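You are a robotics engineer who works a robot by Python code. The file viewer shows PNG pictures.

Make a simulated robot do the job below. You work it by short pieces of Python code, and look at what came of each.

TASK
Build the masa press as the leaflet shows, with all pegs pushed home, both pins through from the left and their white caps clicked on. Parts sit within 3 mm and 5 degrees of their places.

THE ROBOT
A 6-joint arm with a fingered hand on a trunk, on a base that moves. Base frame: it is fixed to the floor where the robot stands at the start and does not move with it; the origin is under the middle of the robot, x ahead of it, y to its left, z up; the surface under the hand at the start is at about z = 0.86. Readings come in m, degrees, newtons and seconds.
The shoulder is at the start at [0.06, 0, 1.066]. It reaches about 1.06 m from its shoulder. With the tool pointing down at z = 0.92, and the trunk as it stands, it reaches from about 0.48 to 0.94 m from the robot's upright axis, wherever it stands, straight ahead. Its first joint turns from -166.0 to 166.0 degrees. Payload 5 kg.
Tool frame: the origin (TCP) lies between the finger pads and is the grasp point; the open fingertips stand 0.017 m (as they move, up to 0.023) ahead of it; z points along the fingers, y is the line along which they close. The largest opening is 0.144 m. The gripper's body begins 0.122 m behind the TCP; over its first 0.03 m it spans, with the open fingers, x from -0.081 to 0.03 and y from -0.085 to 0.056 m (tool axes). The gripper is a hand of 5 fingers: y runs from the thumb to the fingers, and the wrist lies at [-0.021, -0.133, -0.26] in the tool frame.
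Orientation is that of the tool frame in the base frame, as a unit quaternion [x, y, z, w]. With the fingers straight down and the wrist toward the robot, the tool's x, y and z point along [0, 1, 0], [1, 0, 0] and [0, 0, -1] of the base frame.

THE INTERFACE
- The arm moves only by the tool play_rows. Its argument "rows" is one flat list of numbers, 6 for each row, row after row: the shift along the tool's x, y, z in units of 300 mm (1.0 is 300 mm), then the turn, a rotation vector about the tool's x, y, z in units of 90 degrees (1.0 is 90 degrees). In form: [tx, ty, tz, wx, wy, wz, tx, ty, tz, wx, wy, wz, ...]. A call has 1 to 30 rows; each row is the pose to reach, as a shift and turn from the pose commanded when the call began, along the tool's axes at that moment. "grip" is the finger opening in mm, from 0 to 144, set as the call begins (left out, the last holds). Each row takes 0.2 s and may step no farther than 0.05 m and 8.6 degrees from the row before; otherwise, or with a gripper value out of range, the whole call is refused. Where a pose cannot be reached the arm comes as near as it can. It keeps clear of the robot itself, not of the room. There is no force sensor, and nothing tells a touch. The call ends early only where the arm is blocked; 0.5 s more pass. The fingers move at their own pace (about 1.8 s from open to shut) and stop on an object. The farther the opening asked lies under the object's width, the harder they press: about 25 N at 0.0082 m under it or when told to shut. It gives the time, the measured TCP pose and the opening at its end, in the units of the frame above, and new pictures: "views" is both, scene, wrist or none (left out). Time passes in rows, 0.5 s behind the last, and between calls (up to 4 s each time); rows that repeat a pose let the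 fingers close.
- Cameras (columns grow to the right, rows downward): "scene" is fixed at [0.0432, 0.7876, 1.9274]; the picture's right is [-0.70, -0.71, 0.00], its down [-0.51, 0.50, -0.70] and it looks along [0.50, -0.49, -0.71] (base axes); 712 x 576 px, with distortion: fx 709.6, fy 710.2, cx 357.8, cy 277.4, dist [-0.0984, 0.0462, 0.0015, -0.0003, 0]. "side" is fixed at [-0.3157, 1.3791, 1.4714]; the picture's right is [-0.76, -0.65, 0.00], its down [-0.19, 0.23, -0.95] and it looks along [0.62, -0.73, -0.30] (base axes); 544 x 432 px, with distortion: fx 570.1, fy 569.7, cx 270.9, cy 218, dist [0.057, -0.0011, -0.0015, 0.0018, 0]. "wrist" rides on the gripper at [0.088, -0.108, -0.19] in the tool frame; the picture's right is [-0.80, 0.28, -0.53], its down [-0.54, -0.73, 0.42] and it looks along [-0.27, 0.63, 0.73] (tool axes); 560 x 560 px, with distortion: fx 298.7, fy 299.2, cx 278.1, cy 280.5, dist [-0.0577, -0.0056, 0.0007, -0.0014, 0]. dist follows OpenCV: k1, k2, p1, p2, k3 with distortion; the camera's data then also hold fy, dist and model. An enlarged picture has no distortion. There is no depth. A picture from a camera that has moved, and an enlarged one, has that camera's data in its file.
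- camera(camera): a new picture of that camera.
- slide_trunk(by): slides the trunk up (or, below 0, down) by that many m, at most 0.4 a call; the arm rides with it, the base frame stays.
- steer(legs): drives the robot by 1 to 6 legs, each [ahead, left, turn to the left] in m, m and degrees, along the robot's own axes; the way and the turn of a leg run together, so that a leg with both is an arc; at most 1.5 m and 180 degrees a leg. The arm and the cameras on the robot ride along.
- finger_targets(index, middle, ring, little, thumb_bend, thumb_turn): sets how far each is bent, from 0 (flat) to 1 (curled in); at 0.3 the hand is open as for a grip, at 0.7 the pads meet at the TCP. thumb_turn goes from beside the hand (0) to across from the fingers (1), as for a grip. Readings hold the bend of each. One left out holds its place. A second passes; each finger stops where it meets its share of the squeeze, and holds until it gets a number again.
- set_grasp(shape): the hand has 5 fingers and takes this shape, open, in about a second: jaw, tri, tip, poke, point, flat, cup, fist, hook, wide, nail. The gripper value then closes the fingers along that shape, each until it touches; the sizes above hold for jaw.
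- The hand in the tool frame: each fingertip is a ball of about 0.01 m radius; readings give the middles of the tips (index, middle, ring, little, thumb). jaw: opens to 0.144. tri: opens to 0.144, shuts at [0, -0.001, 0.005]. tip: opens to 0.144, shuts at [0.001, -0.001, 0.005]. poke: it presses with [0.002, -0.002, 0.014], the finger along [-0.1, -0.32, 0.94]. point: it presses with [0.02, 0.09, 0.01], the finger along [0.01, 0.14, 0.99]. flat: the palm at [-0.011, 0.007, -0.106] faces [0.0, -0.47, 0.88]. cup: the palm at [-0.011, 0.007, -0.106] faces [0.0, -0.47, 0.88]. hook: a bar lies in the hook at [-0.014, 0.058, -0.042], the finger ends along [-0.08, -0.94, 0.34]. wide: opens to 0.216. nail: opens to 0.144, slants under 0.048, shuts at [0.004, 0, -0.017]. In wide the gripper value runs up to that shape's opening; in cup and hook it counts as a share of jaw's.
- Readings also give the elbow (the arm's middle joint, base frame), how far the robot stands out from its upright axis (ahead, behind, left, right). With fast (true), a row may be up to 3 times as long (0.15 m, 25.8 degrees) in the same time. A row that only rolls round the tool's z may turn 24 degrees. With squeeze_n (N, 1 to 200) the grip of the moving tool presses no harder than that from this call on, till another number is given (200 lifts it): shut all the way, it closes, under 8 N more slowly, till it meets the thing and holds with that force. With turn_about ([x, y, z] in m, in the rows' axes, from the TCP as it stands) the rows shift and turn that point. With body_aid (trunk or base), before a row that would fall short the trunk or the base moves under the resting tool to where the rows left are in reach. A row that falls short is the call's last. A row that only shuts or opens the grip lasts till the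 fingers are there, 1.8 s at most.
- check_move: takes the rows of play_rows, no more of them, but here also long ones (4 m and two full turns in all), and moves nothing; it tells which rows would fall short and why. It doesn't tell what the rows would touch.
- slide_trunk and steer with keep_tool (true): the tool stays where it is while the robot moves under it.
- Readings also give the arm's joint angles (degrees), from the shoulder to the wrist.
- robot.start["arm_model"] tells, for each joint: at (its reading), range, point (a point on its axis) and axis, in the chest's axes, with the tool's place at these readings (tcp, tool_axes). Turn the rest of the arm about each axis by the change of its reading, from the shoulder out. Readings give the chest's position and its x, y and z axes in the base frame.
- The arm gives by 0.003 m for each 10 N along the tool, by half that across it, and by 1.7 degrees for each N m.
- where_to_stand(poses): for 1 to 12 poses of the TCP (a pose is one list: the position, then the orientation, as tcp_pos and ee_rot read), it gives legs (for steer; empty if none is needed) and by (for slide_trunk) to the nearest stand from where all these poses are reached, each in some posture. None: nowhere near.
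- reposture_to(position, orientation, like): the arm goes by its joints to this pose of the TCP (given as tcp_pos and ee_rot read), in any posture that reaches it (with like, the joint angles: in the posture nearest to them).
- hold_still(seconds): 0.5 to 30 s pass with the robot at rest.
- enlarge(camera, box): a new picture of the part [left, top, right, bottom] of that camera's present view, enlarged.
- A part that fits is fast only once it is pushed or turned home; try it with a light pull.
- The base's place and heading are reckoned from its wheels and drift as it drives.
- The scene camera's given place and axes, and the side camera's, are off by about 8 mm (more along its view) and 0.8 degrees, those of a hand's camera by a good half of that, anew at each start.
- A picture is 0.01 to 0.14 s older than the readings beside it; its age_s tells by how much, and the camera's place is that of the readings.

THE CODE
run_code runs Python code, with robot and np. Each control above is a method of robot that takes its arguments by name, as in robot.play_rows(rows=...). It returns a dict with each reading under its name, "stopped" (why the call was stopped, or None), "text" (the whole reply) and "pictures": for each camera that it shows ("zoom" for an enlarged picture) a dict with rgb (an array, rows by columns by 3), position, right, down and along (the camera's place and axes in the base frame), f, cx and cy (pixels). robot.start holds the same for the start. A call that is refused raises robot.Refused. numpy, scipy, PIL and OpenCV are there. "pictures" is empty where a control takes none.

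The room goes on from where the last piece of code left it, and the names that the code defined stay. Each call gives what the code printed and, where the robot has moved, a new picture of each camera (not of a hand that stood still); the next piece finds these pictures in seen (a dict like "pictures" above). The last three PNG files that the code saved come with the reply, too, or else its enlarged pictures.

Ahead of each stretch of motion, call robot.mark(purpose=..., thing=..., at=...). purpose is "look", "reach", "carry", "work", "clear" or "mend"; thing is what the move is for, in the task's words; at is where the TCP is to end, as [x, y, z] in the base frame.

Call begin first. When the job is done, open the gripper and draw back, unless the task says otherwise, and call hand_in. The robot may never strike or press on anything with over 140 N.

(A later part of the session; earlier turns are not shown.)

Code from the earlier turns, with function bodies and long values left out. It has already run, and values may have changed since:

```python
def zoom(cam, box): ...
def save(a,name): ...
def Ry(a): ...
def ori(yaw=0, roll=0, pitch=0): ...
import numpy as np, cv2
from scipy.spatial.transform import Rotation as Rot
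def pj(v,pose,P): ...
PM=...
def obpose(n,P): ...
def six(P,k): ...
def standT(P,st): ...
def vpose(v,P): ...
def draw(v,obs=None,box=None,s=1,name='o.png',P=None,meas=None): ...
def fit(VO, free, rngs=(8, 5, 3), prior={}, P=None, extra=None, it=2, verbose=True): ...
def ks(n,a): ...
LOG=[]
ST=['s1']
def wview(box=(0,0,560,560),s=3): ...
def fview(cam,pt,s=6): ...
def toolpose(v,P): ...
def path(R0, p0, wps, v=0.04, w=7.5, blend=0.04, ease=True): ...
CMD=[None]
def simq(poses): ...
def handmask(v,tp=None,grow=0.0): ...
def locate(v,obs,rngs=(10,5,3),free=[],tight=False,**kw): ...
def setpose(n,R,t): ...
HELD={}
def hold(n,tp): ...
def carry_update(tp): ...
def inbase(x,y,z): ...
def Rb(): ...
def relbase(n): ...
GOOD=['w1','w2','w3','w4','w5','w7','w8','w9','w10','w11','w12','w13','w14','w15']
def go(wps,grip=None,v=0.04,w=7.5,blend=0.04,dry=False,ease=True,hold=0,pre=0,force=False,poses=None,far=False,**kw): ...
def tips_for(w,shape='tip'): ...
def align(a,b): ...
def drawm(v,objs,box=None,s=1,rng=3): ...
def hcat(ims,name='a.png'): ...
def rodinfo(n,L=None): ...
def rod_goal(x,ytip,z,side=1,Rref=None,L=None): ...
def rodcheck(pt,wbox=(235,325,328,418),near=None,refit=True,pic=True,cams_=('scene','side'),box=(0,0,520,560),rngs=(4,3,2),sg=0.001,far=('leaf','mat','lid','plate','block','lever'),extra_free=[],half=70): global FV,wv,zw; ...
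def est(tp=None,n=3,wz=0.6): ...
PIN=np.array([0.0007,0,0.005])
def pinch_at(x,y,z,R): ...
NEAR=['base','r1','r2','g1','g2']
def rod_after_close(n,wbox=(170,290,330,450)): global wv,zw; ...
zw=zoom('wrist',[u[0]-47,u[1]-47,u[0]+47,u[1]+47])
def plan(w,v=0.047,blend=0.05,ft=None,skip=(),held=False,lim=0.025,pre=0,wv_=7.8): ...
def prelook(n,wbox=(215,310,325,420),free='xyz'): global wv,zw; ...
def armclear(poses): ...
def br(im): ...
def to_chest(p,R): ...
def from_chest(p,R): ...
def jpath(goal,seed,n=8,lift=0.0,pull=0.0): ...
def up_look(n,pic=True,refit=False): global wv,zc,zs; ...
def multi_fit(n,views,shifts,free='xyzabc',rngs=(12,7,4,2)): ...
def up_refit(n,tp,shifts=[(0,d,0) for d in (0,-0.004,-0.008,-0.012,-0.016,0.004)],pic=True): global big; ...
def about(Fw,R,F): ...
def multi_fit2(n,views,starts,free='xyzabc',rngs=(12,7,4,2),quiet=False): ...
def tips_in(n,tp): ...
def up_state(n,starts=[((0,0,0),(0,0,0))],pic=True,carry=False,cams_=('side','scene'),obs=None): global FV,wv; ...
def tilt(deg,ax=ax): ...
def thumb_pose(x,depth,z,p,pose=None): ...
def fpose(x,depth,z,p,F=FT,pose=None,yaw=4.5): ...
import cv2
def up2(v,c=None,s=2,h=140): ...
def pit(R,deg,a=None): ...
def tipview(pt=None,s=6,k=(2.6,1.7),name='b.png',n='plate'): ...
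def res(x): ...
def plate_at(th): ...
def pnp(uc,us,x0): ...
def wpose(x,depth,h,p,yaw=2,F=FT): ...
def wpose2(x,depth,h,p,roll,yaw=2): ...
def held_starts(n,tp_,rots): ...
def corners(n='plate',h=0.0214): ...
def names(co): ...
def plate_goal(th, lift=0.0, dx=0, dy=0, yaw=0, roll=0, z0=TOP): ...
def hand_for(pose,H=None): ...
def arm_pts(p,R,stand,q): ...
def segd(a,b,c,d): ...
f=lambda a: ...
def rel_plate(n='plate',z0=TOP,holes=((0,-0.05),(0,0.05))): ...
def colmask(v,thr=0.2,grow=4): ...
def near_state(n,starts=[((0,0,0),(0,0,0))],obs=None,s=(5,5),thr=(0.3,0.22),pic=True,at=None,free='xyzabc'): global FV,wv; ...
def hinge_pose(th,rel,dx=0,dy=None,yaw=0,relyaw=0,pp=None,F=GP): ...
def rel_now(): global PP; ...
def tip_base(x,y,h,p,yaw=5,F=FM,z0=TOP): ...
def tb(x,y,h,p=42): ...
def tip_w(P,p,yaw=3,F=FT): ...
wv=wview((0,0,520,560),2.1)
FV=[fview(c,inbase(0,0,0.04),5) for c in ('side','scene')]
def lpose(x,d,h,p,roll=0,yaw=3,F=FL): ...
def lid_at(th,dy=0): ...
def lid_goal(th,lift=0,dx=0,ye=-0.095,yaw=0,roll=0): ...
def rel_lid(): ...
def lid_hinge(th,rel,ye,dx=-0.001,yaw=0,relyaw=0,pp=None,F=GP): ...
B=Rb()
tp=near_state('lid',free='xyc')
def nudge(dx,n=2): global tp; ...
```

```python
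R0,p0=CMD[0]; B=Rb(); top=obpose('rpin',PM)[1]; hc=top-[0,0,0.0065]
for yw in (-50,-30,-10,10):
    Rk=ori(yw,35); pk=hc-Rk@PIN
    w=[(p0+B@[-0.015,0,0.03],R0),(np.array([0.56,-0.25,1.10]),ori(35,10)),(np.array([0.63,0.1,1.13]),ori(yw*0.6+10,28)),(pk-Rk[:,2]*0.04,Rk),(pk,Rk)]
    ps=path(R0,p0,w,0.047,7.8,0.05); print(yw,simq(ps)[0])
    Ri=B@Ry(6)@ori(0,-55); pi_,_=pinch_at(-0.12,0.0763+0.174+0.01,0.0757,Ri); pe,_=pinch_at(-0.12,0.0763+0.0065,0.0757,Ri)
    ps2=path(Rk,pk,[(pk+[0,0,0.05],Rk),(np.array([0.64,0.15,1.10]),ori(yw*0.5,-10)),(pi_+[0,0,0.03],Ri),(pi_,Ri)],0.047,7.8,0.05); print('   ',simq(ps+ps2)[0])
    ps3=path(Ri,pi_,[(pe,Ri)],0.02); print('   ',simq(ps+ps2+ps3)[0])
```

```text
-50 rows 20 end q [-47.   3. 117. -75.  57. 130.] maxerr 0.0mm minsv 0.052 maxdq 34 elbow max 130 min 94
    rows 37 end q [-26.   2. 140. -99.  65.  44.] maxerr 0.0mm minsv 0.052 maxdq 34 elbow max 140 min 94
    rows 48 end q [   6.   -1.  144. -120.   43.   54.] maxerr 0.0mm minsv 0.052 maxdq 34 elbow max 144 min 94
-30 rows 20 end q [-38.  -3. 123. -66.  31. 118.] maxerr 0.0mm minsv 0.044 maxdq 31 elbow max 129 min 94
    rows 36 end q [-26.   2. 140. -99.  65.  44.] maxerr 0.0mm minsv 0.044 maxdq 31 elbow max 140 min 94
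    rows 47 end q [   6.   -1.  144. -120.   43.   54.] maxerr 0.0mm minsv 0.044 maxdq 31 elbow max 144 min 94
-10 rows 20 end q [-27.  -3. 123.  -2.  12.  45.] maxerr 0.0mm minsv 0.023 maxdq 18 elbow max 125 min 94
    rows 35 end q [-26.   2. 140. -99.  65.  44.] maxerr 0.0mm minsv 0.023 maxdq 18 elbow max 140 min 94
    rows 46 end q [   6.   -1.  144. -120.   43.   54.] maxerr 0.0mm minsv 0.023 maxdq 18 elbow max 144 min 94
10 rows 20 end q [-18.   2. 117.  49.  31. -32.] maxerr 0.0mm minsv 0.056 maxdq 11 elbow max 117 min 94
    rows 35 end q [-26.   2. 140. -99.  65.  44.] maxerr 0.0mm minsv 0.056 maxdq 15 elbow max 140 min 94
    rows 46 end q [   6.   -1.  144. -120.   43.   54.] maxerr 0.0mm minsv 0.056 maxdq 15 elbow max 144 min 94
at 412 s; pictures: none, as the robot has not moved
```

```python
Rk=ori(-50,35); pk=hc-Rk@PIN; ppre=pk-Rk[:,2]*0.03
jp=jpath((ppre,Rk),[-47,3,117,-75,57,130],n=12)
for p,R in jp: print(p.round(3),R[:,2].round(2),R[:,1].round(2))
```

```text
goal q [-48.  -2. 118. -73.  60. 126.] 2.5195841805282226e-06 0.10370640600433859
[ 0.578 -0.257  0.932] [-0.01  0.09 -1.  ] [0.67 0.74 0.06]
[ 0.573 -0.198  0.93 ] [-0.28  0.11 -0.95] [ 0.74  0.66 -0.14]
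[ 0.568 -0.147  0.932] [-0.48  0.09 -0.87] [ 0.76  0.54 -0.36]
[ 0.568 -0.102  0.936] [-0.61  0.06 -0.79] [ 0.75  0.36 -0.55]
[ 0.573 -0.06   0.939] [-0.66  0.04 -0.75] [ 0.75  0.13 -0.65]
[ 0.585 -0.02   0.942] [-0.65  0.02 -0.76] [ 0.75 -0.11 -0.65]
[0.602 0.021 0.946] [-0.57  0.01 -0.82] [ 0.77 -0.33 -0.54]
[0.624 0.066 0.954] [-0.43  0.   -0.9 ] [ 0.78 -0.5  -0.38]
[0.647 0.118 0.968] [-0.23  0.02 -0.97] [ 0.77 -0.61 -0.19]
[0.667 0.181 0.992] [ 0.01  0.08 -1.  ] [ 0.72 -0.69 -0.05]
[0.675 0.253 1.026] [ 0.25  0.2  -0.95] [ 0.67 -0.74  0.02]
[0.667 0.332 1.068] [ 0.44  0.37 -0.82] [ 0.64 -0.77  0.  ]
at 412 s; pictures: none, as the robot has not moved
```

```python
for pa,pb in [(-10,-20),(-15,-28),(-20,-35)]:
    w=[(p0+B@[-0.016,0,0.028],R0),(np.array([0.56,-0.24,1.03]),ori(40,3,pa)),(np.array([0.59,-0.02,1.07]),ori(-5,12,pb)),(np.array([0.625,0.20,1.105]),ori(-42,20,-12)),(pk-Rk[:,2]*0.07,Rk),(ppre,Rk)]
    ps=plan(w,v=0.047,blend=0.05,ft=tips_for(0.038),lim=0.03); print(armclear(ps))
```

```text
n 21 maxstep 43.0 7.7 | rows 21 end q [-48.  -2. 118. -73.  60. 126.] maxerr 0.0mm minsv 0.093 maxdq 21 elbow max 120 min 100
  [(3.5, 'lid', 'indextip', 0), (18.4, 'rpin', 'indextip', 20), (26.4, 'r1', 'thumbtip', 0)]
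{}
n 22 maxstep 40.0 7.7 | rows 22 end q [-48.  -2. 118. -73.  60. 126.] maxerr 0.0mm minsv 0.095 maxdq 21 elbow max 120 min 100
  [(3.6, 'lid', 'indextip', 0), (18.4, 'rpin', 'indextip', 21), (26.5, 'r1', 'thumbtip', 0)]
{}
n 23 maxstep 40.0 7.8 | rows 23 end q [-48.  -2. 118. -73.  60. 126.] maxerr 0.0mm minsv 0.095 maxdq 21 elbow max 120 min 100
  [(3.6, 'lid', 'indextip', 0), (18.4, 'rpin', 'indextip', 22), (26.5, 'r1', 'thumbtip', 0)]
{}
at 412 s; pictures: none, as the robot has not moved
```

```python
w=[(p0+B@[-0.016,0,0.028],R0),(np.array([0.56,-0.24,1.03]),ori(40,3,-10)),(np.array([0.59,-0.02,1.07]),ori(-5,12,-20)),(np.array([0.625,0.20,1.105]),ori(-42,20,-12)),(pk-Rk[:,2]*0.07,Rk),(ppre,Rk)]
ps=plan(w,v=0.045,blend=0.04,ft=tips_for(0.0),lim=0.03)
print([(B.T@(p-p0)*1000).round(0) for p,R in ps[:4]])
robot.mark(purpose='clear',thing='dark lid',at=[float(x) for x in ps[2][0]])
go(None,poses=ps[:3])
robot.mark(purpose='reach',thing='red pin',at=[float(x) for x in pk])
go(None,poses=ps[3:],grip=40)
tp=prelook('rpin',wbox=(200,290,340,430)); save(br(drawm(zw,['rpin'])),'a.png')
```

```text
n 21 maxstep 43.0 7.7 | rows 21 end q [-48.  -2. 118. -73.  60. 126.] maxerr 0.0mm minsv 0.093 maxdq 21 elbow max 120 min 100
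  [(7.0, 'lid', 'indextip', 0), (9.0, 'rpin', 'indextip', 20), (18.6, 'r1', 'thumbtip', 0)]
[array([-9.,  0., 15.]), array([-15.,  13.,  35.]), array([-16.,  35.,  52.]), array([-16.,  59.,  68.])]
rows 3 end q [  55.   14.  102.   17.   88. -146.] maxerr 0.0mm minsv 0.119 maxdq 12 elbow max 102 min 100
t 413.5 tcp [0.5208, -0.3096, 0.999] [0.387, 0.92, 0.004, 0.057] w 0.0 q [55.2, 13.6, 0.0, 102.7, 16.5, 87.6, -146.5] chest [0.0879, 0.0272, 1.0649]  
 meas-aim mm [-1.4  1.2 -0.2] deg [ 0.03  0.13 -0.08] | meas-chain [-1.1  1.5  0. ] [ 0.06  0.15 -0.12]
rows 18 end q [-48.  -2. 118. -73.  60. 126.] maxerr 0.0mm minsv 0.092 maxdq 21 elbow max 120 min 102
t 418.2 tcp [0.6587, 0.3038, 1.075] [0.904, 0.306, 0.284, -0.096] w 0.0405 q [-46.9, -2.4, 0.0, 118.3, -72.9, 59.0, 125.5] chest [0.0883, 0.0282, 1.0655]  
 meas-aim mm [ 1.7 -3.2  1.5] deg [-0.13  0.14  0.21] | meas-chain [ 2.1 -3.   1.7] [-0.09  0.12  0.16]
w163 he_t [ 0.087  -0.1084 -0.1903] he_R diff [0.1012 0.1976 0.0983]
 view w163 n 611 med|r| 0.44 out% 5
 vis-read mm [1.9 0.  2. ] deg [ 0.16  0.04 -0.15] sd [np.float64(0.06), np.float64(0.05), np.float64(0.09)]
rpin origin in tool mm [ 1.9 -4.7 32.1] tips [-0.0003, 0.03, 0.0068] [0.0007, -0.0317, 0.0047]
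at 418 s; pictures: scene, wrist, side, a.png
```

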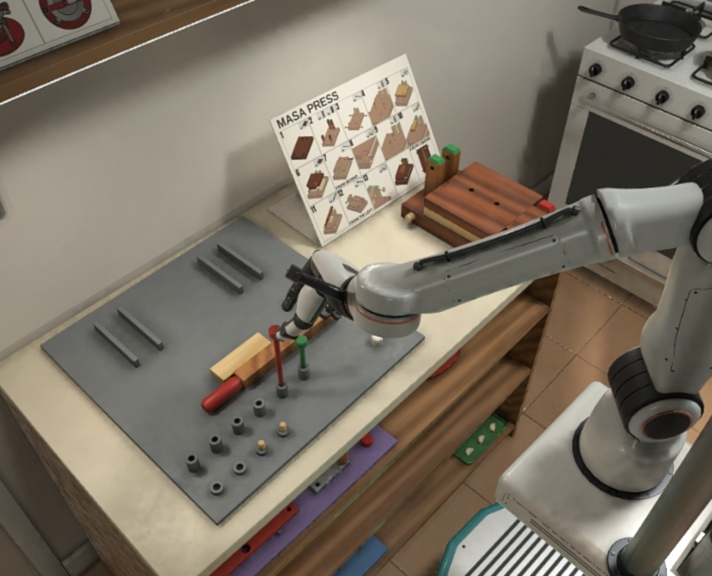

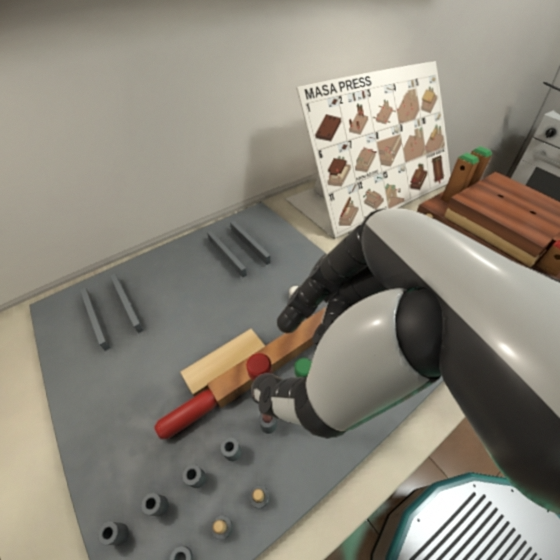

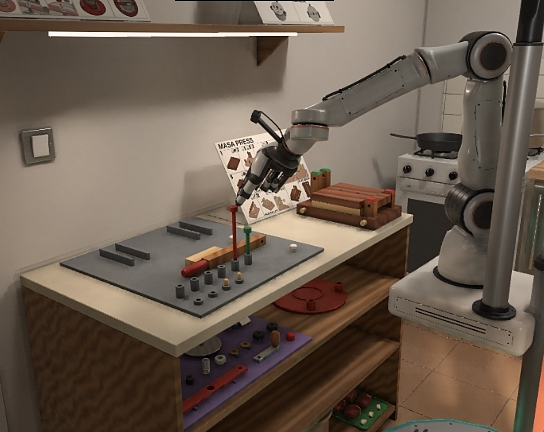

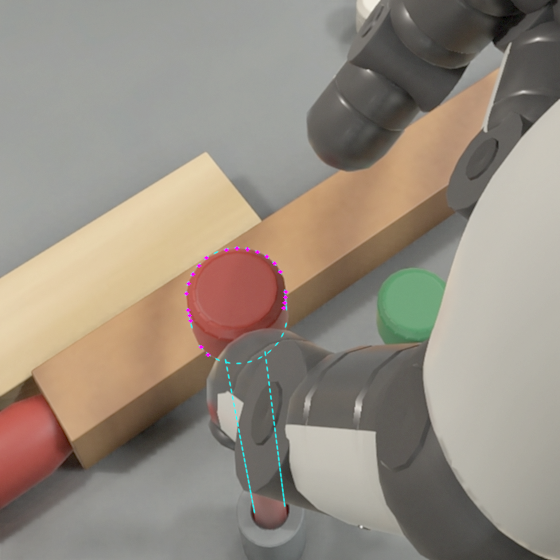

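```python
CMD[0]=est(tp,wz=0.15)
ps=plan([(pk,Rk)],v=0.012,lim=0.012)
robot.mark(purpose='reach',thing='red pin',at=[float(x) for x in pk])
go(None,poses=ps)
tp=prelook('rpin',wbox=(200,290,340,430)); print('head centre in tool',(tp[0].T@(hc-tp[1])*1000).round(1)); save(br(drawm(zw,['rpin'])),'a.png')
```

```text
est-vis mm [-0.3  0.2 -0.3] deg [-0.   -0.01 -0.  ]
n 5 maxstep 9.0 0.1 | rows 5 end q [-47.   2. 117. -75.  57. 130.] maxerr 0.0mm minsv 0.100 maxdq 2 elbow max 118 min 117
  [(9.0, 'rpin', 'indextip', 4)]
rows 5 end q [-47.   2. 117. -75.  57. 130.] maxerr 0.0mm minsv 0.100 maxdq 2 elbow max 118 min 117
t 419.5 tcp [0.6689, 0.3196, 1.0489] [0.904, 0.306, 0.284, -0.096] w 0.0405 q [-47.6, 2.1, 0.0, 117.4, -75.0, 57.3, 130.5] chest [0.0885, 0.0284, 1.0655]  
 meas-aim mm [-2.1  2.  -0.1] deg [-0.13  0.14  0.21] | meas-chain [ 1.8 -0.7  3.4] [-0.06  0.27  0.2 ]
w164 he_t [ 0.0859 -0.1096 -0.1897] he_R diff [ 0.0927  0.2707 -0.0066]
 view w164 n 644 med|r| 0.42 out% 5
 vis-read mm [1.5 0.6 0.9] deg [ 0.12  0.02 -0.16] sd [np.float64(0.05), np.float64(0.04), np.float64(0.08)]
rpin origin in tool mm [ 3.   2.3 -0.4] tips [-0.0003, 0.03, 0.0068] [0.0007, -0.0317, 0.0047]
head centre in tool [-0.7  2.4  5. ]
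at 419 s; pictures: scene, wrist, side, a.png
```

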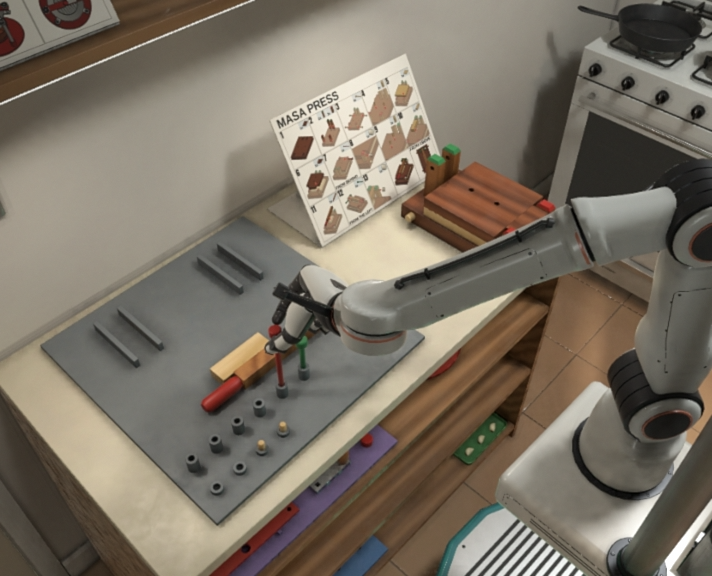

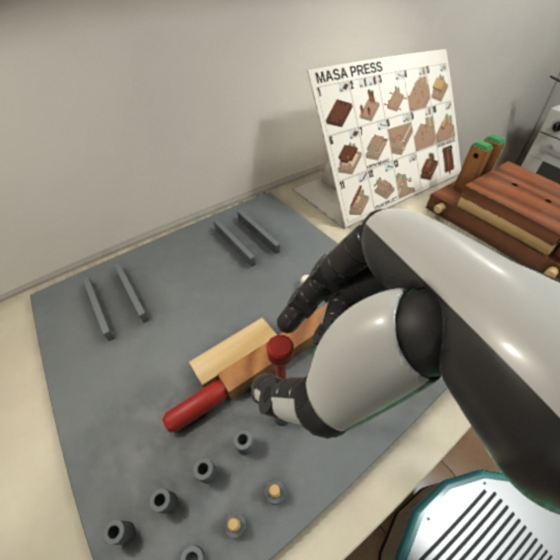

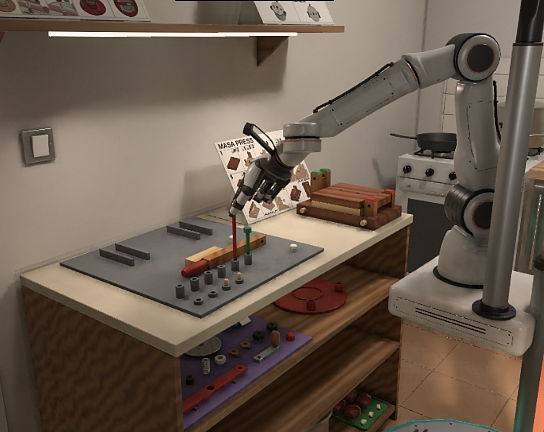

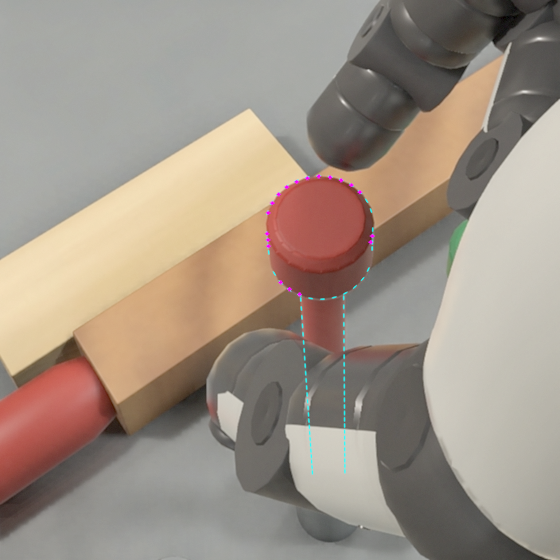

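```python
R0,p0=CMD[0]=tp; 
p1=p0+R0@np.array([-0.0011,0.0026,-0.0003])
r=go(None,poses=[(p1,R0)]*4,grip=0,squeeze_n=25); print(r['fingertips'])
tp=rod_after_close('rpin',wbox=(200,290,340,430))
```

```text
rows 4 end q [-47.   2. 117. -75.  57. 130.] maxerr 0.0mm minsv 0.100 maxdq 0 elbow max 117 min 117
t 420.7 tcp [0.6678, 0.3176, 1.0471] [0.904, 0.306, 0.284, -0.096] w 0.0169 q [-47.3, 1.9, 0.0, 117.7, -75.0, 57.0, 130.6] chest [0.0884, 0.0283, 1.0655]  
 meas-aim mm [-3.3  0.1 -2.3] deg [-0.12 -0.02  0.16] | meas-chain [ 0.  -0.1  2. ] [-0.06  0.26  0.19]
[[0.0011, 0.017, 0.0057], [-0.0116, -0.0062, -0.067], [-0.0347, -0.0105, -0.0794], [-0.0498, -0.012, -0.0879], [0.0002, -0.0212, 0.0043]]
w165 he_t [ 0.0862 -0.1068 -0.1897] he_R diff [0.0959 0.1554 0.1004]
 view w165 n 627 med|r| 0.42 out% 5
 vis-read mm [ 2.8 -0.4  2. ] deg [ 0.14 -0.   -0.16] sd [np.float64(0.05), np.float64(0.05), np.float64(0.09)]
 view w165 n 17 med|r| 0.19 out% 6
 view x n 3 med|r| 0.05 out% 0
 moved mm [-0.6  1.2 -0.1] axis [-0.0026  0.007   1.    ]
held rpin t [ 0.0049 -0.0015  0.0004] axes [[0.63, 0.643, 0.435], [0.523, -0.765, 0.375], [0.574, -0.009, -0.819]]
at 421 s; pictures: scene, wrist, side, a.png
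```

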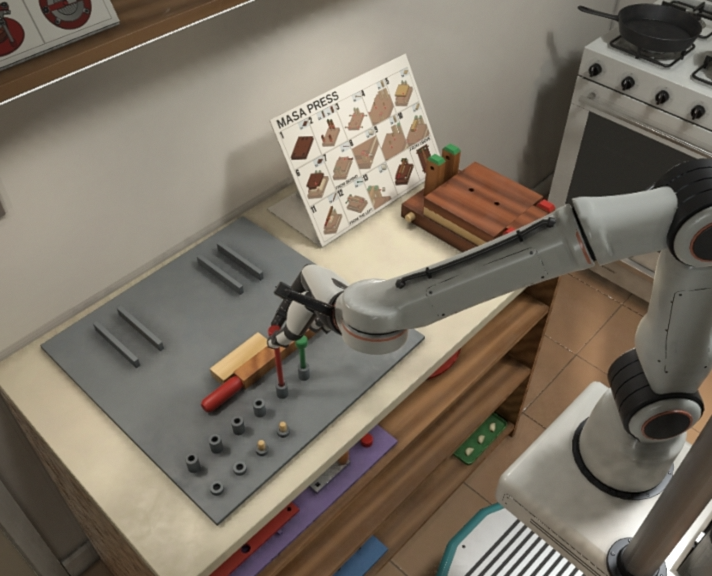

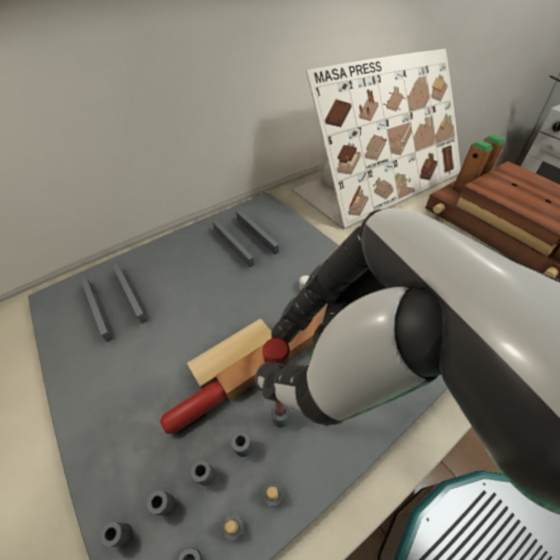

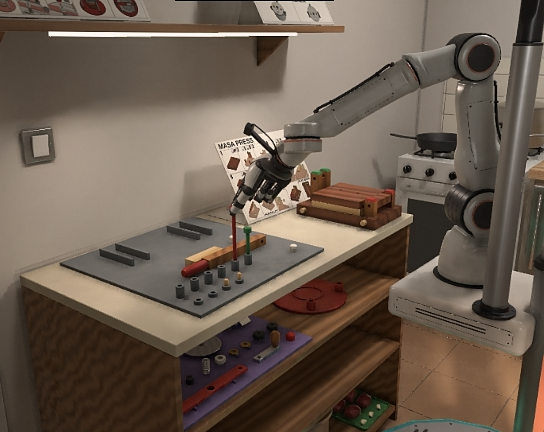

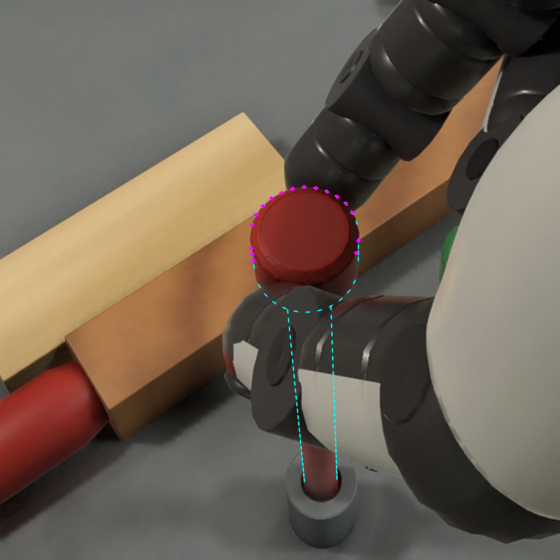

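```python
CMD[0]=est(tp); R0,p0=CMD[0]; B=Rb()
Rref=B@Ry(6)@ori(0,-55)
pg,Rg=rod_goal(-0.1197,0.0764+0.016,0.0765,1,Rref)
w=[(p0+[0,0,0.055],R0),(p0+[-0.025,-0.01,0.115],ori(-45,28)),(np.array([0.615,0.16,1.12]),ori(-22,-12)),(pg+B@[0,0.035,0.04],Rg),(pg,Rg)]
ps=plan(w,v=0.042,blend=0.03,held=True,lim=0.03,skip=('rs',)); print(armclear(ps))
print([(p-p0).round(4) for p,R in ps[:4]])
```

```text
est-vis mm [ 0.  -0.4 -0.6] deg [-0.01 -0.06 -0.02]
n 18 maxstep 41.0 7.8 | rows 18 end q [-26.   3. 139. -98.  66.  44.] maxerr 0.0mm minsv 0.102 maxdq 13 elbow max 139 min 106
  [(12.6, 'r2', 'PART', 17), (13.5, 'mat', 'PART', 0), (21.2, 'lid', 'PART', 17), (22.2, 'plate', 'PART', 17), (23.8, 'table', 'PART', 0), (29.9, 'gpin', 'PART', 3)]
{}
[array([-0.    , -0.    ,  0.0168]), array([-0.0026, -0.001 ,  0.0518]), array([-0.0149, -0.0061,  0.0906]), array([-0.027 , -0.0219,  0.1103])]
at 421 s; pictures: none, as the robot has not moved
```

```python
w=[(p0+[0,0,0.075],R0),(p0+[-0.025,-0.01,0.12],ori(-45,28)),(np.array([0.615,0.16,1.12]),ori(-22,-12)),(pg+B@[0,0.035,0.04],Rg),(pg,Rg)]
ps=[(p0+[0,0,0.006],R0)]+plan(w,v=0.037,blend=0.025,held=True,lim=0.03,skip=('rs',))
print([((p-p0).round(4),round(np.degrees(Rot.from_matrix(R@R0.T).magnitude()),1)) for p,R in ps[:5]])
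robot.mark(purpose='carry',thing='red pin',at=[float(x) for x in pg])
r=go(None,poses=ps); print(r['fingertips'][0],r['fingertips'][4])
NEAR=['base','r1','r2','g1','g2','plate','lid']
tp=rodcheck(inbase(-0.12,0.14,0.076),wbox=(230,320,400,490),refit=False,half=150,far=('leaf','mat','block','lever'))
```

```text
n 19 maxstep 35.0 7.7 | rows 19 end q [-26.   3. 139. -98.  66.  44.] maxerr 0.0mm minsv 0.102 maxdq 13 elbow max 139 min 106
  [(11.3, 'mat', 'PART', 0), (12.6, 'r2', 'PART', 18), (21.2, 'lid', 'PART', 18), (21.5, 'table', 'PART', 0), (22.2, 'plate', 'PART', 18)]
[(array([0.   , 0.   , 0.006]), np.float64(0.0)), (array([-0.    , -0.    ,  0.0146]), np.float64(0.0)), (array([-0.    , -0.    ,  0.0455]), np.float64(0.0)), (array([-0.005 , -0.002 ,  0.0804]), np.float64(1.7)), (array([-0.0198, -0.01  ,  0.1091]), np.float64(7.2))]
rows 20 end q [-26.   3. 139. -98.  66.  44.] maxerr 0.0mm minsv 0.100 maxdq 13 elbow max 139 min 106
t 425.3 tcp [0.5716, -0.044, 0.938] [0.616, 0.638, -0.36, 0.289] w 0.0146 q [-26.5, 2.5, 0.0, 139.2, -98.4, 65.9, 44.2] chest [0.0884, 0.0278, 1.0655]  
 meas-aim mm [-1.6  1.5 -2.7] deg [ 0.19 -0.01  0.09] | meas-chain [1.3 0.6 0.8] [ 0.06  0.01 -0.07]
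[0.0067, 0.0163, 0.0063] [-0.0013, -0.0179, 0.0038]
w166 he_t [ 0.0879 -0.109  -0.1905] he_R diff [-0.1046  0.1943 -0.0821]
 view w166 n 220 med|r| 0.56 out% 5
 vis-read mm [ 1.5 -0.2  1.1] deg [-0.01  0.06 -0.18] sd [np.float64(0.08), np.float64(0.09), np.float64(0.08)]
  rpin top mm [-119.7  273.7   74.9] tip [-120.    93.7   74.3] axis [0.0015 1.     0.0032]
at 425 s; pictures: scene, wrist, side, a.png
```

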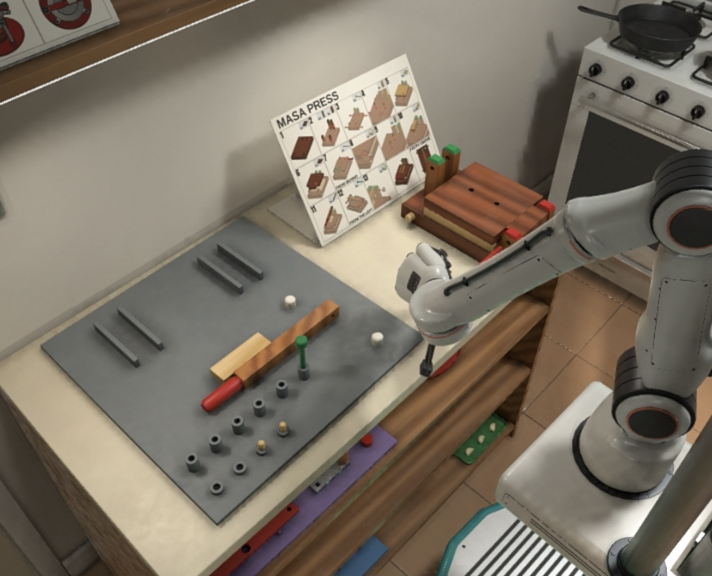

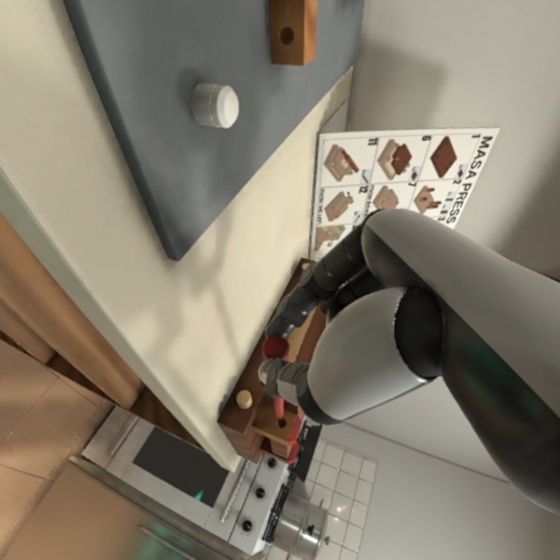

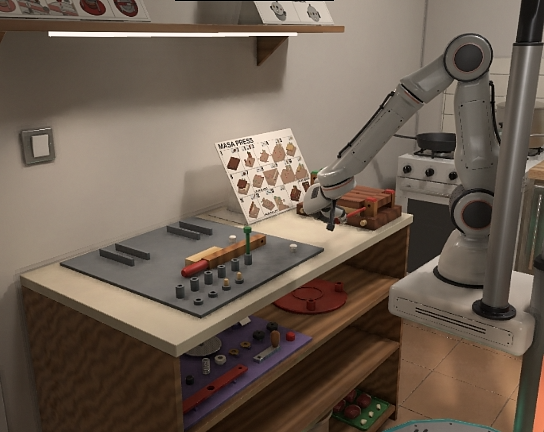

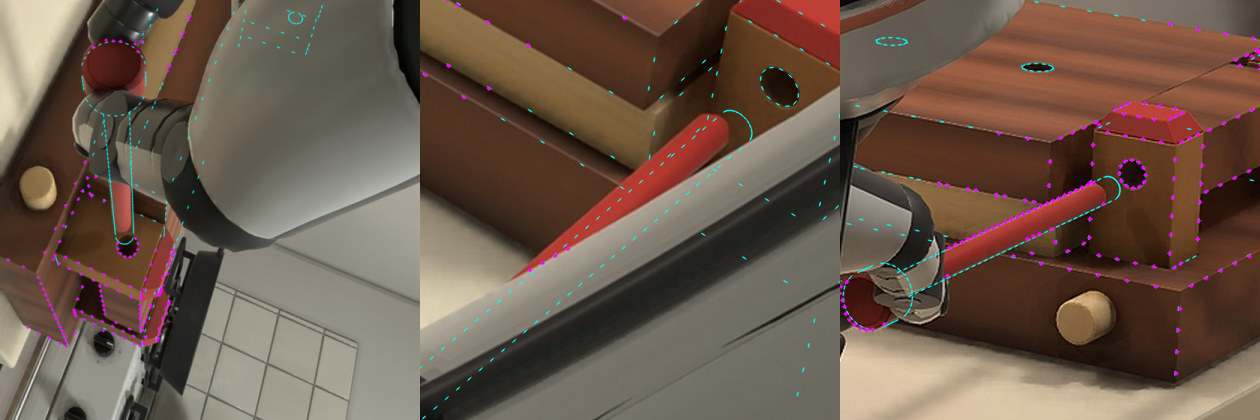

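```python
z1=zoom('wrist',(235,325,328,418)); z2=zoom('wrist',(245,385,320,460))
hcat([br(z1['rgb']),br(z2['rgb'])],'a.png')
hcat([br(draw(v,['rpin','r2'],name=None)) for v in FV],'b.png')
print([ (l.get('clock'),l['fingertips'][0],l['fingertips'][4]) for l in LOG[-3:]])
```

```text
[(419.5, [-0.0003, 0.03, 0.0068], [0.0007, -0.0317, 0.0047]), (420.7, [0.0011, 0.017, 0.0057], [0.0002, -0.0212, 0.0043]), (425.3, [0.0067, 0.0163, 0.0063], [-0.0013, -0.0179, 0.0038])]
at 425 s; pictures: a.png, b.png
```

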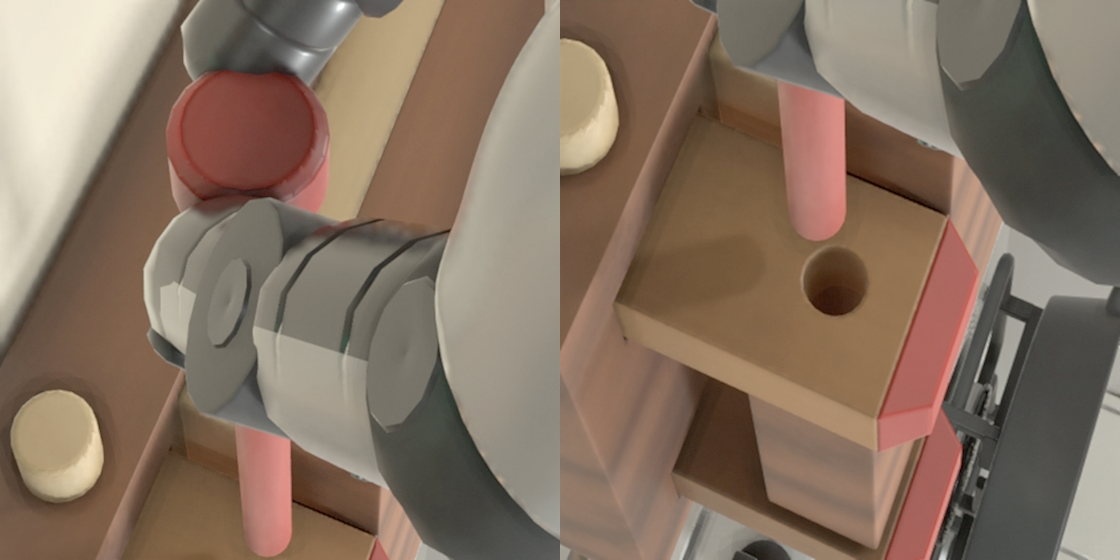

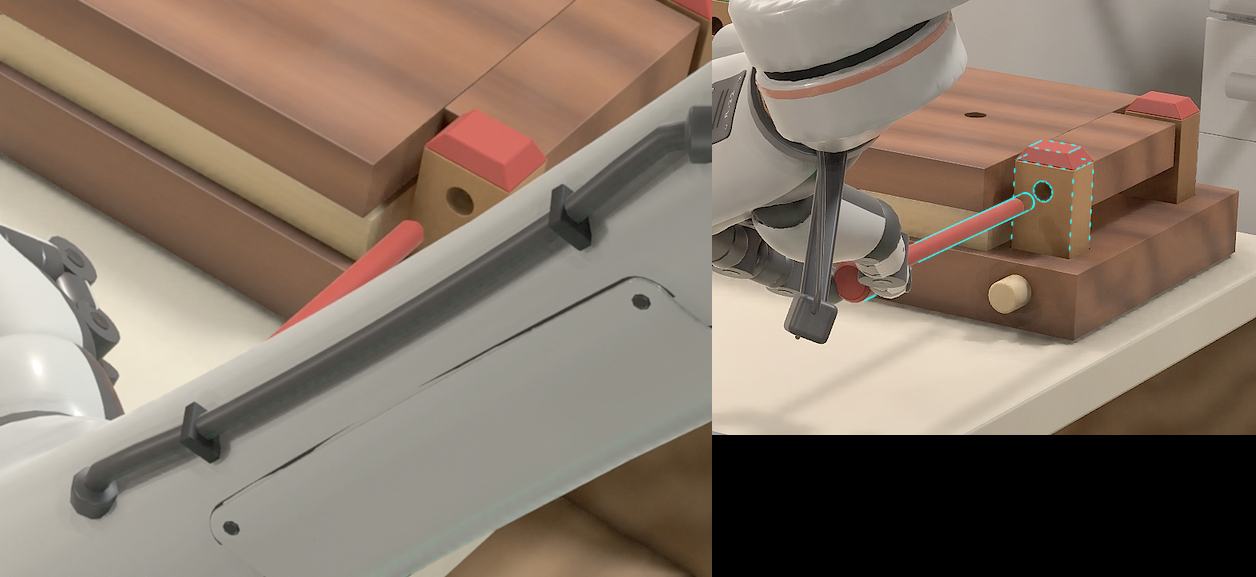

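```python
from scipy.optimize import least_squares
def chroma(rgb,col):
    a=cv2.GaussianBlur(rgb.astype(np.float32),(0,0),0.8); R_,G_,B_=a[...,0],a[...,1],a[...,2]; s=R_+G_+12
    return (R_-G_-1.5*np.maximum(G_-B_,0))/s if col=='red' else (G_-np.maximum(R_,B_))/s
def hull_of(v,pose,circs,ax,c0):
    e1=np.cross(ax,[0.3,0.5,0.81]); e1/=np.linalg.norm(e1); e2=np.cross(ax,e1); th=np.linspace(0,2*np.pi,48,endpoint=False)
    P=np.vstack([c0+ax*s+r*(np.cos(th)[:,None]*e1+np.sin(th)[:,None]*e2) for s,r in circs]); uv=pj(v,pose,P)[0]
    return uv[cv2.convexHull(uv.astype(np.float32),returnPoints=False)[:,0]]
def hull_sd(H,q):
    d=np.roll(H,-1,0)-H; L=np.linalg.norm(d,axis=1); k=L>1e-6; n=np.c_[d[k,1],-d[k,0]]/L[k,None]
    if ((H.mean(0)-H[k])*n).sum()>0: n=-n
    s=q@n.T-(H[k]*n).sum(1); j=s.argmax(1); return s.max(1),n[j]
def rodfit(n,views,gates=(14,7,3.5,2),freeL=False,head=True,pic='b.png',thr=0.12,ymin=None):
    col='red' if n=='rpin' else 'green'; Lk='rpL' if n=='rpin' else 'gpL'; R,t=obpose(n,PM); Bq=Rb(); L0=PM[Lk]
    r,hr,hh=PM['pnr'],PM['pnHr'],PM['pnHh']; tip=t-R[:,2]*L0; x0=np.r_[t,tip]; D=[]
    for v in views:
        c=chroma(v['rgb'],col); m=(c>thr).astype(np.uint8); cs=cv2.findContours(m,cv2.RETR_LIST,cv2.CHAIN_APPROX_NONE)[0]; q=np.vstack([k[:,0] for k in cs if len(k)>25]).astype(float)
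        g=cv2.GaussianBlur(c,(0,0),1.5); gx,gy=cv2.Sobel(g,cv2.CV_32F,1,0),cv2.Sobel(g,cv2.CV_32F,0,1); i=q.astype(int); nr=-np.c_[gx[i[:,1],i[:,0]],gy[i[:,1],i[:,0]]]; nr/=np.linalg.norm(nr,axis=1)[:,None]+1e-9
        ss=np.arange(-3.5,3.51,0.25); X=q[:,None]+ss[None,:,None]*nr[:,None]; pr=cv2.remap(c,X[...,0].astype(np.float32),X[...,1].astype(np.float32),cv2.INTER_LINEAR)
        dv=np.maximum(-np.diff(pr,axis=1),0)**2; off=(dv*(ss[1:]-0.125)).sum(1)/(dv.sum(1)+1e-12); q=q+off[:,None]*nr
        H_,W_=c.shape; k=(q[:,0]>4)&(q[:,1]>4)&(q[:,0]<W_-5)&(q[:,1]<H_-5); D.append((v,vpose(v,PM),q[k][::2],nr[k][::2]))
    def parts(x):
        ax=x[:3]-x[3:]; L=np.linalg.norm(ax); ax/=L; return ax,[[(0,r-0.0012),(0.0012,r),(L-hh,r)],[(L-hh,hr),(L-0.001,hr),(L,hr-0.001)]][:2 if head else 1]
    x=x0.copy()
    for gt in gates:
        ax,cc=parts(x); sel=[]
        for v,pose,q,nr in D:
            for j,ci in enumerate(cc):
                d,nn=hull_sd(hull_of(v,pose,ci,ax,x[3:]),q); k=(np.abs(d)<gt)&((nn*nr).sum(1)>0.93)
                if j==0: k&=hull_sd(hull_of(v,pose,[(np.linalg.norm(x[:3]-x[3:])-hh-0.004,r+0.003),(np.linalg.norm(x[:3]-x[3:]),hr+0.001)],ax,x[3:]),q)[0]>0
                if j==0 and ymin is not None:
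                    s=(ymin-(Bq.T@(x[3:]-obpose('base',PM)[1]))[1])
                    if s>0: k&=hull_sd(hull_of(v,pose,[(-0.01,r+0.003),(s,r+0.002)],ax,x[3:]),q)[0]>0
                sel.append((v,pose,j,q[k]))
        def f(x):
            ax,cc=parts(x); o=[hull_sd(hull_of(v,pose,cc[j],ax,x[3:]),q)[0]*0.5 for v,pose,j,q in sel if len(q)]
            return np.r_[np.concatenate(o),(x[:3]-x0[:3])/0.003,(x[3:]-x0[3:])/0.01,(np.linalg.norm(x[:3]-x[3:])-L0)/(0.01 if freeL else 0.00005)]
        s_=least_squares(f,x,loss='soft_l1',x_scale=0.001,diff_step=2e-5); x=s_.x
    ax,cc=parts(x); L=np.linalg.norm(x[:3]-x[3:]); print(' L',round(L*1000,2),[(v['cam'],j,len(q),round(float(np.std(hull_sd(hull_of(v,pose,cc[j],ax,x[3:]),q)[0])),2),round(float(np.mean(hull_sd(hull_of(v,pose,cc[j],ax,x[3:]),q)[0])),2)) for v,pose,j,q in sel if len(q)])
    if freeL: PM[Lk]=L
    setpose(n,align(R[:,2],ax)@R,x[:3]); rodinfo(n); ims=[]
    for v,pose,q,nr in D:
        im=br(v['rgb']).copy()
        for ci in cc: cv2.polylines(im,[np.int32(hull_of(v,pose,ci,ax,x[3:])*16)],True,(0,255,255),1,cv2.LINE_AA,4)
        for v2,_,j,qq in sel:
            if v2 is v:
                for u in qq: cv2.circle(im,tuple(np.int32(u*16)),12,(255,255,0),-1,cv2.LINE_AA,4)
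        ims.append(im)
    if pic: hcat(ims,pic)
def wz_(box):
    z=zoom('wrist',box); z.update(cam='wrist',id=wv['id'],st=wv['st'],rd=wv['rd'],col=True,rs=2,sig=1.0); handmask(z,grow=-0.003); return z
zw=wz_((228,328,338,438)); o=six(PM,wv['id']).copy()
fit([(wv,NEAR+['leaf','mat','lever']),(zw,NEAR)],ks(wv['id'],'xyzabc'),rngs=(4,3,2)); tp=toolpose(wv,PM); print((six(PM,wv['id'])-o)*1000)
rodfit('rpin',[zw]+FV,freeL=True); hold('rpin',tp)
```

```text
view w166 n 164 med|r| 0.62 out% 4
[ 0.1176 -0.0087 -0.1556 -0.0212 -0.4349 -0.19  ]
 L 183.31 [('wrist', 0, 73, 0.93, 0.87), ('wrist', 1, 113, 0.78, 0.26), ('scene', 0, 89, 0.56, 0.31), ('side', 0, 97, 0.74, -0.19), ('side', 1, 35, 0.51, -0.64)]
  rpin top mm [-117.9  273.3   74.2] tip [-114.2   90.1   70.7] axis [-0.0204  0.9996  0.0193]
held rpin t [0.0049 0.0003 0.0009] axes [[0.645, 0.643, 0.414], [0.518, -0.766, 0.382], [0.562, -0.032, -0.826]]
at 425 s; pictures: b.png
```

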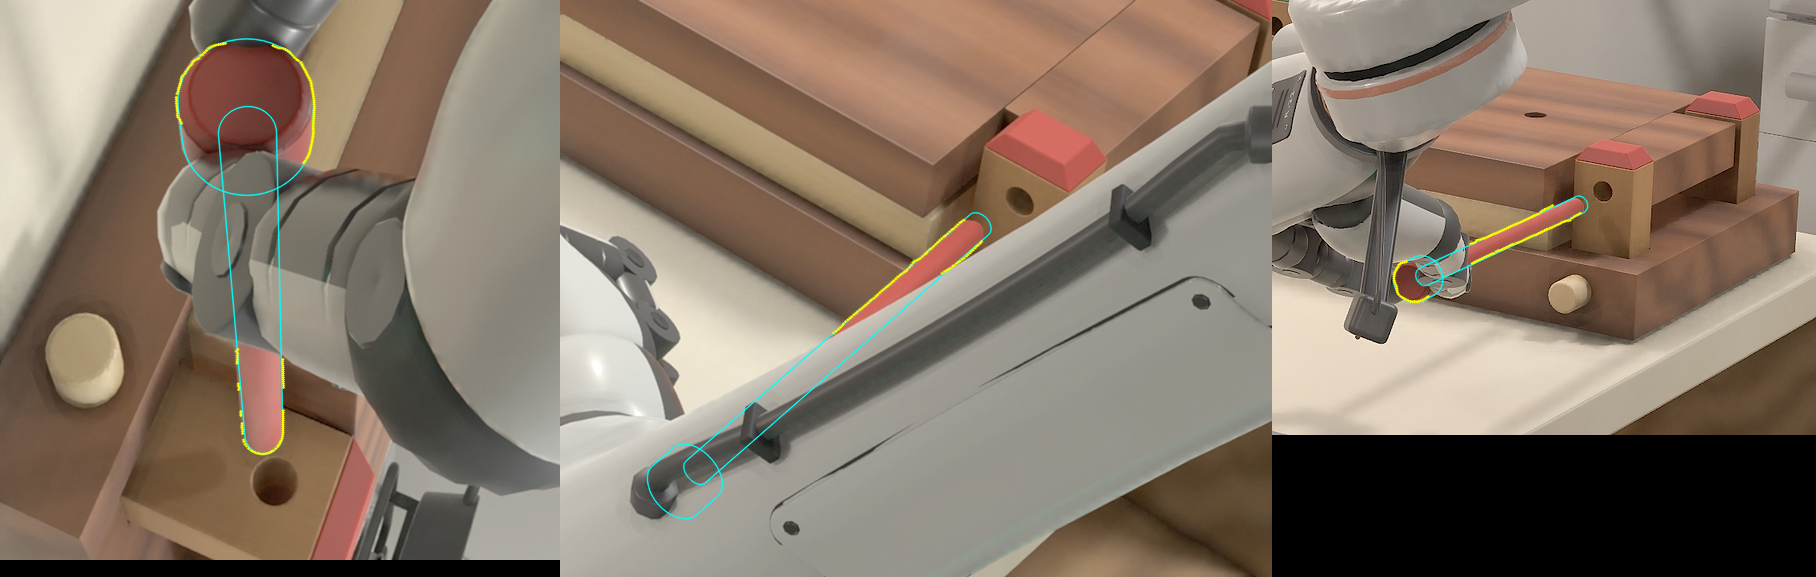

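```python
PM['rpL']=0.175; top_=inbase(-0.118,0.2735,0.0745); tip_=inbase(-0.1165,0.0985,0.074); R=obpose('rpin',PM)[0]; setpose('rpin',align(R[:,2],(top_-tip_)/np.linalg.norm(top_-tip_))@R,top_)
rodfit('rpin',[zw]+FV,freeL=True,gates=(14,9,5,3,2)); hold('rpin',tp)
```

```text
L 178.18 [('wrist', 0, 56, 0.99, 0.39), ('wrist', 1, 113, 0.81, 0.24), ('scene', 0, 103, 0.52, 0.26), ('side', 0, 110, 0.67, -0.09), ('side', 1, 35, 0.49, -0.6)]
  rpin top mm [-117.8  273.    74.1] tip [-114.7   94.9   71.3] axis [-0.0172  0.9997  0.0157]
held rpin t [0.0048 0.0005 0.0012] axes [[0.642, 0.643, 0.418], [0.518, -0.766, 0.382], [0.565, -0.029, -0.824]]
at 425 s; pictures: b.png
```

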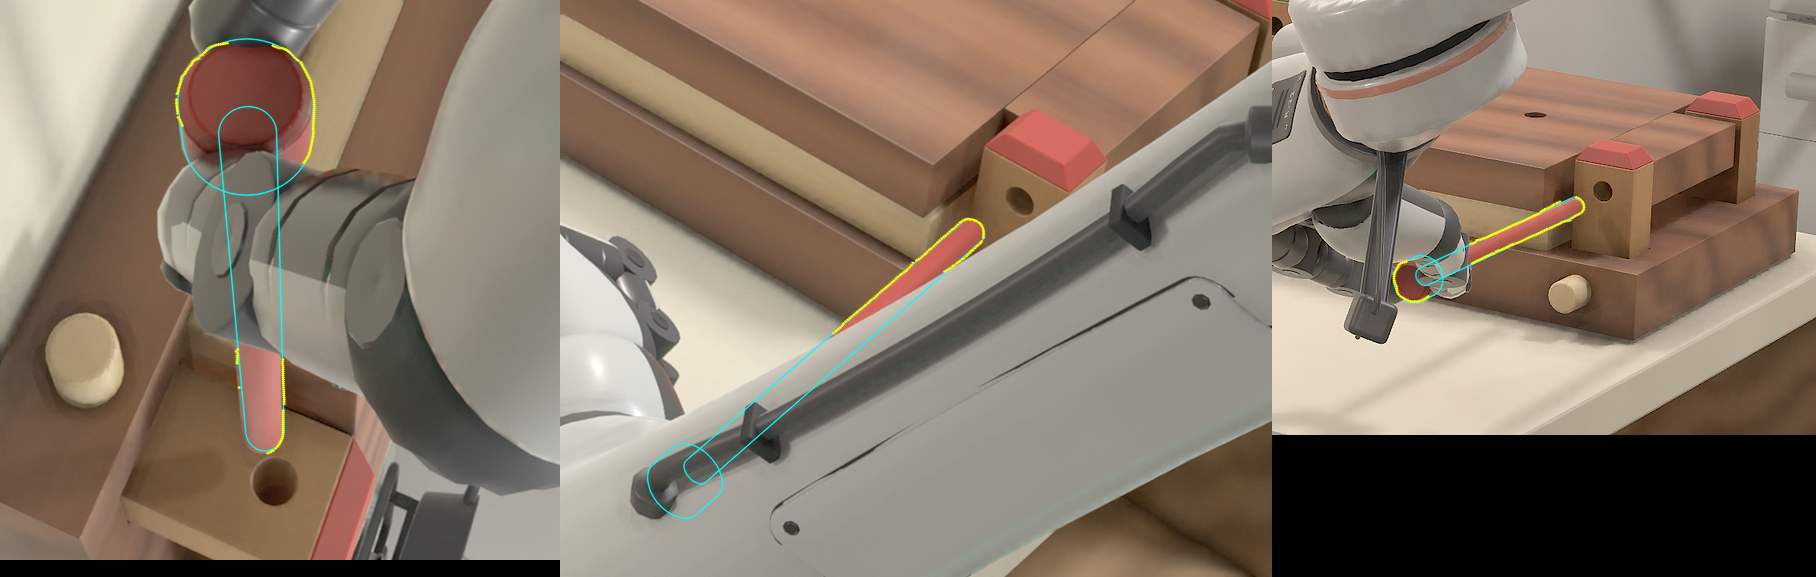

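```python
CMD[0]=est(tp); pg,Rg=rod_goal(-0.1197,0.0764+0.005,0.0758,1)
ps=plan([(pg,Rg)],v=0.007,held=True,lim=0.005)
robot.mark(purpose='carry',thing='red pin',at=[float(x) for x in pg])
r=go(None,poses=ps); print(r['fingertips'][0],r['fingertips'][4])
def pincheck(n,pt,wbox,ymin=None,**kw):
    global wv,zw,FV
    wv=wview((0,0,520,560),2.1); obs=NEAR+[k for k in ('leaf','mat','lever') if k not in NEAR]; tp=locate(wv,obs); GOOD.append(wv['id'])
    zw=wz_(wbox); fit([(wv,obs),(zw,NEAR)],ks(wv['id'],'xyzabc'),rngs=(4,3,2)); tp=toolpose(wv,PM); carry_update(tp); rodinfo(n)
    FV=[fview(c,pt) for c in ('scene','side')]
    rodfit(n,[zw]+FV,ymin=ymin,**kw); hold(n,tp); return tp
tp=pincheck('rpin',inbase(-0.12,0.14,0.076),(228,328,338,438),gates=(9,5,3,2))
```

```text
est-vis mm [-0.7 -0.1 -0.4] deg [-0.01 -0.01  0.06]
n 4 maxstep 5.0 0.5 | rows 4 end q [-25.   3. 139. -99.  67.  44.] maxerr 0.0mm minsv 0.118 maxdq 1 elbow max 139 min 139
  [(1.6, 'r2', 'PART', 3)]
rows 4 end q [-25.   3. 139. -99.  67.  44.] maxerr 0.0mm minsv 0.118 maxdq 1 elbow max 139 min 139
t 427.2 tcp [0.5693, -0.0575, 0.9404] [0.619, 0.631, -0.367, 0.291] w 0.0138 q [-25.1, 2.4, 0.0, 139.7, -99.6, 66.5, 44.3] chest [0.0884, 0.0278, 1.0654]  
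 meas-aim mm [-1.8 -0.  -0.2] deg [ 0.07 -0.04  0.31] | meas-chain [0.4 0.3 0.9] [ 0.1  -0.01  0.11]
[0.0011, 0.0163, 0.0058] [0.0016, -0.0197, 0.0038]
w167 he_t [ 0.0881 -0.1084 -0.1894] he_R diff [0.2061 0.0558 0.0708]
 view w167 n 195 med|r| 0.53 out% 9
 vis-read mm [ 1.4 -0.   0.8] deg [-0.12 -0.06 -0.25] sd [np.float64(0.08), np.float64(0.08), np.float64(0.08)]
 view w167 n 136 med|r| 0.57 out% 4
  rpin top mm [-120.   259.5   76.2] tip [-119.8   81.3   76.4] axis [-0.0012  1.     -0.0009]
 L 178.18 [('wrist', 0, 139, 0.76, 0.09), ('wrist', 1, 115, 0.66, 0.13), ('side', 0, 141, 0.54, 0.02), ('side', 1, 27, 0.45, -0.28)]
  rpin top mm [-120.6  259.5   77.6] tip [-137.9   82.2   83.5] axis [ 0.0969  0.9948 -0.0327]
held rpin t [ 0.0037 -0.0003  0.0005] axes [[0.595, 0.641, 0.485], [0.554, -0.764, 0.33], [0.582, 0.072, -0.81]]
at 427 s; pictures: scene, wrist, side, b.png
```

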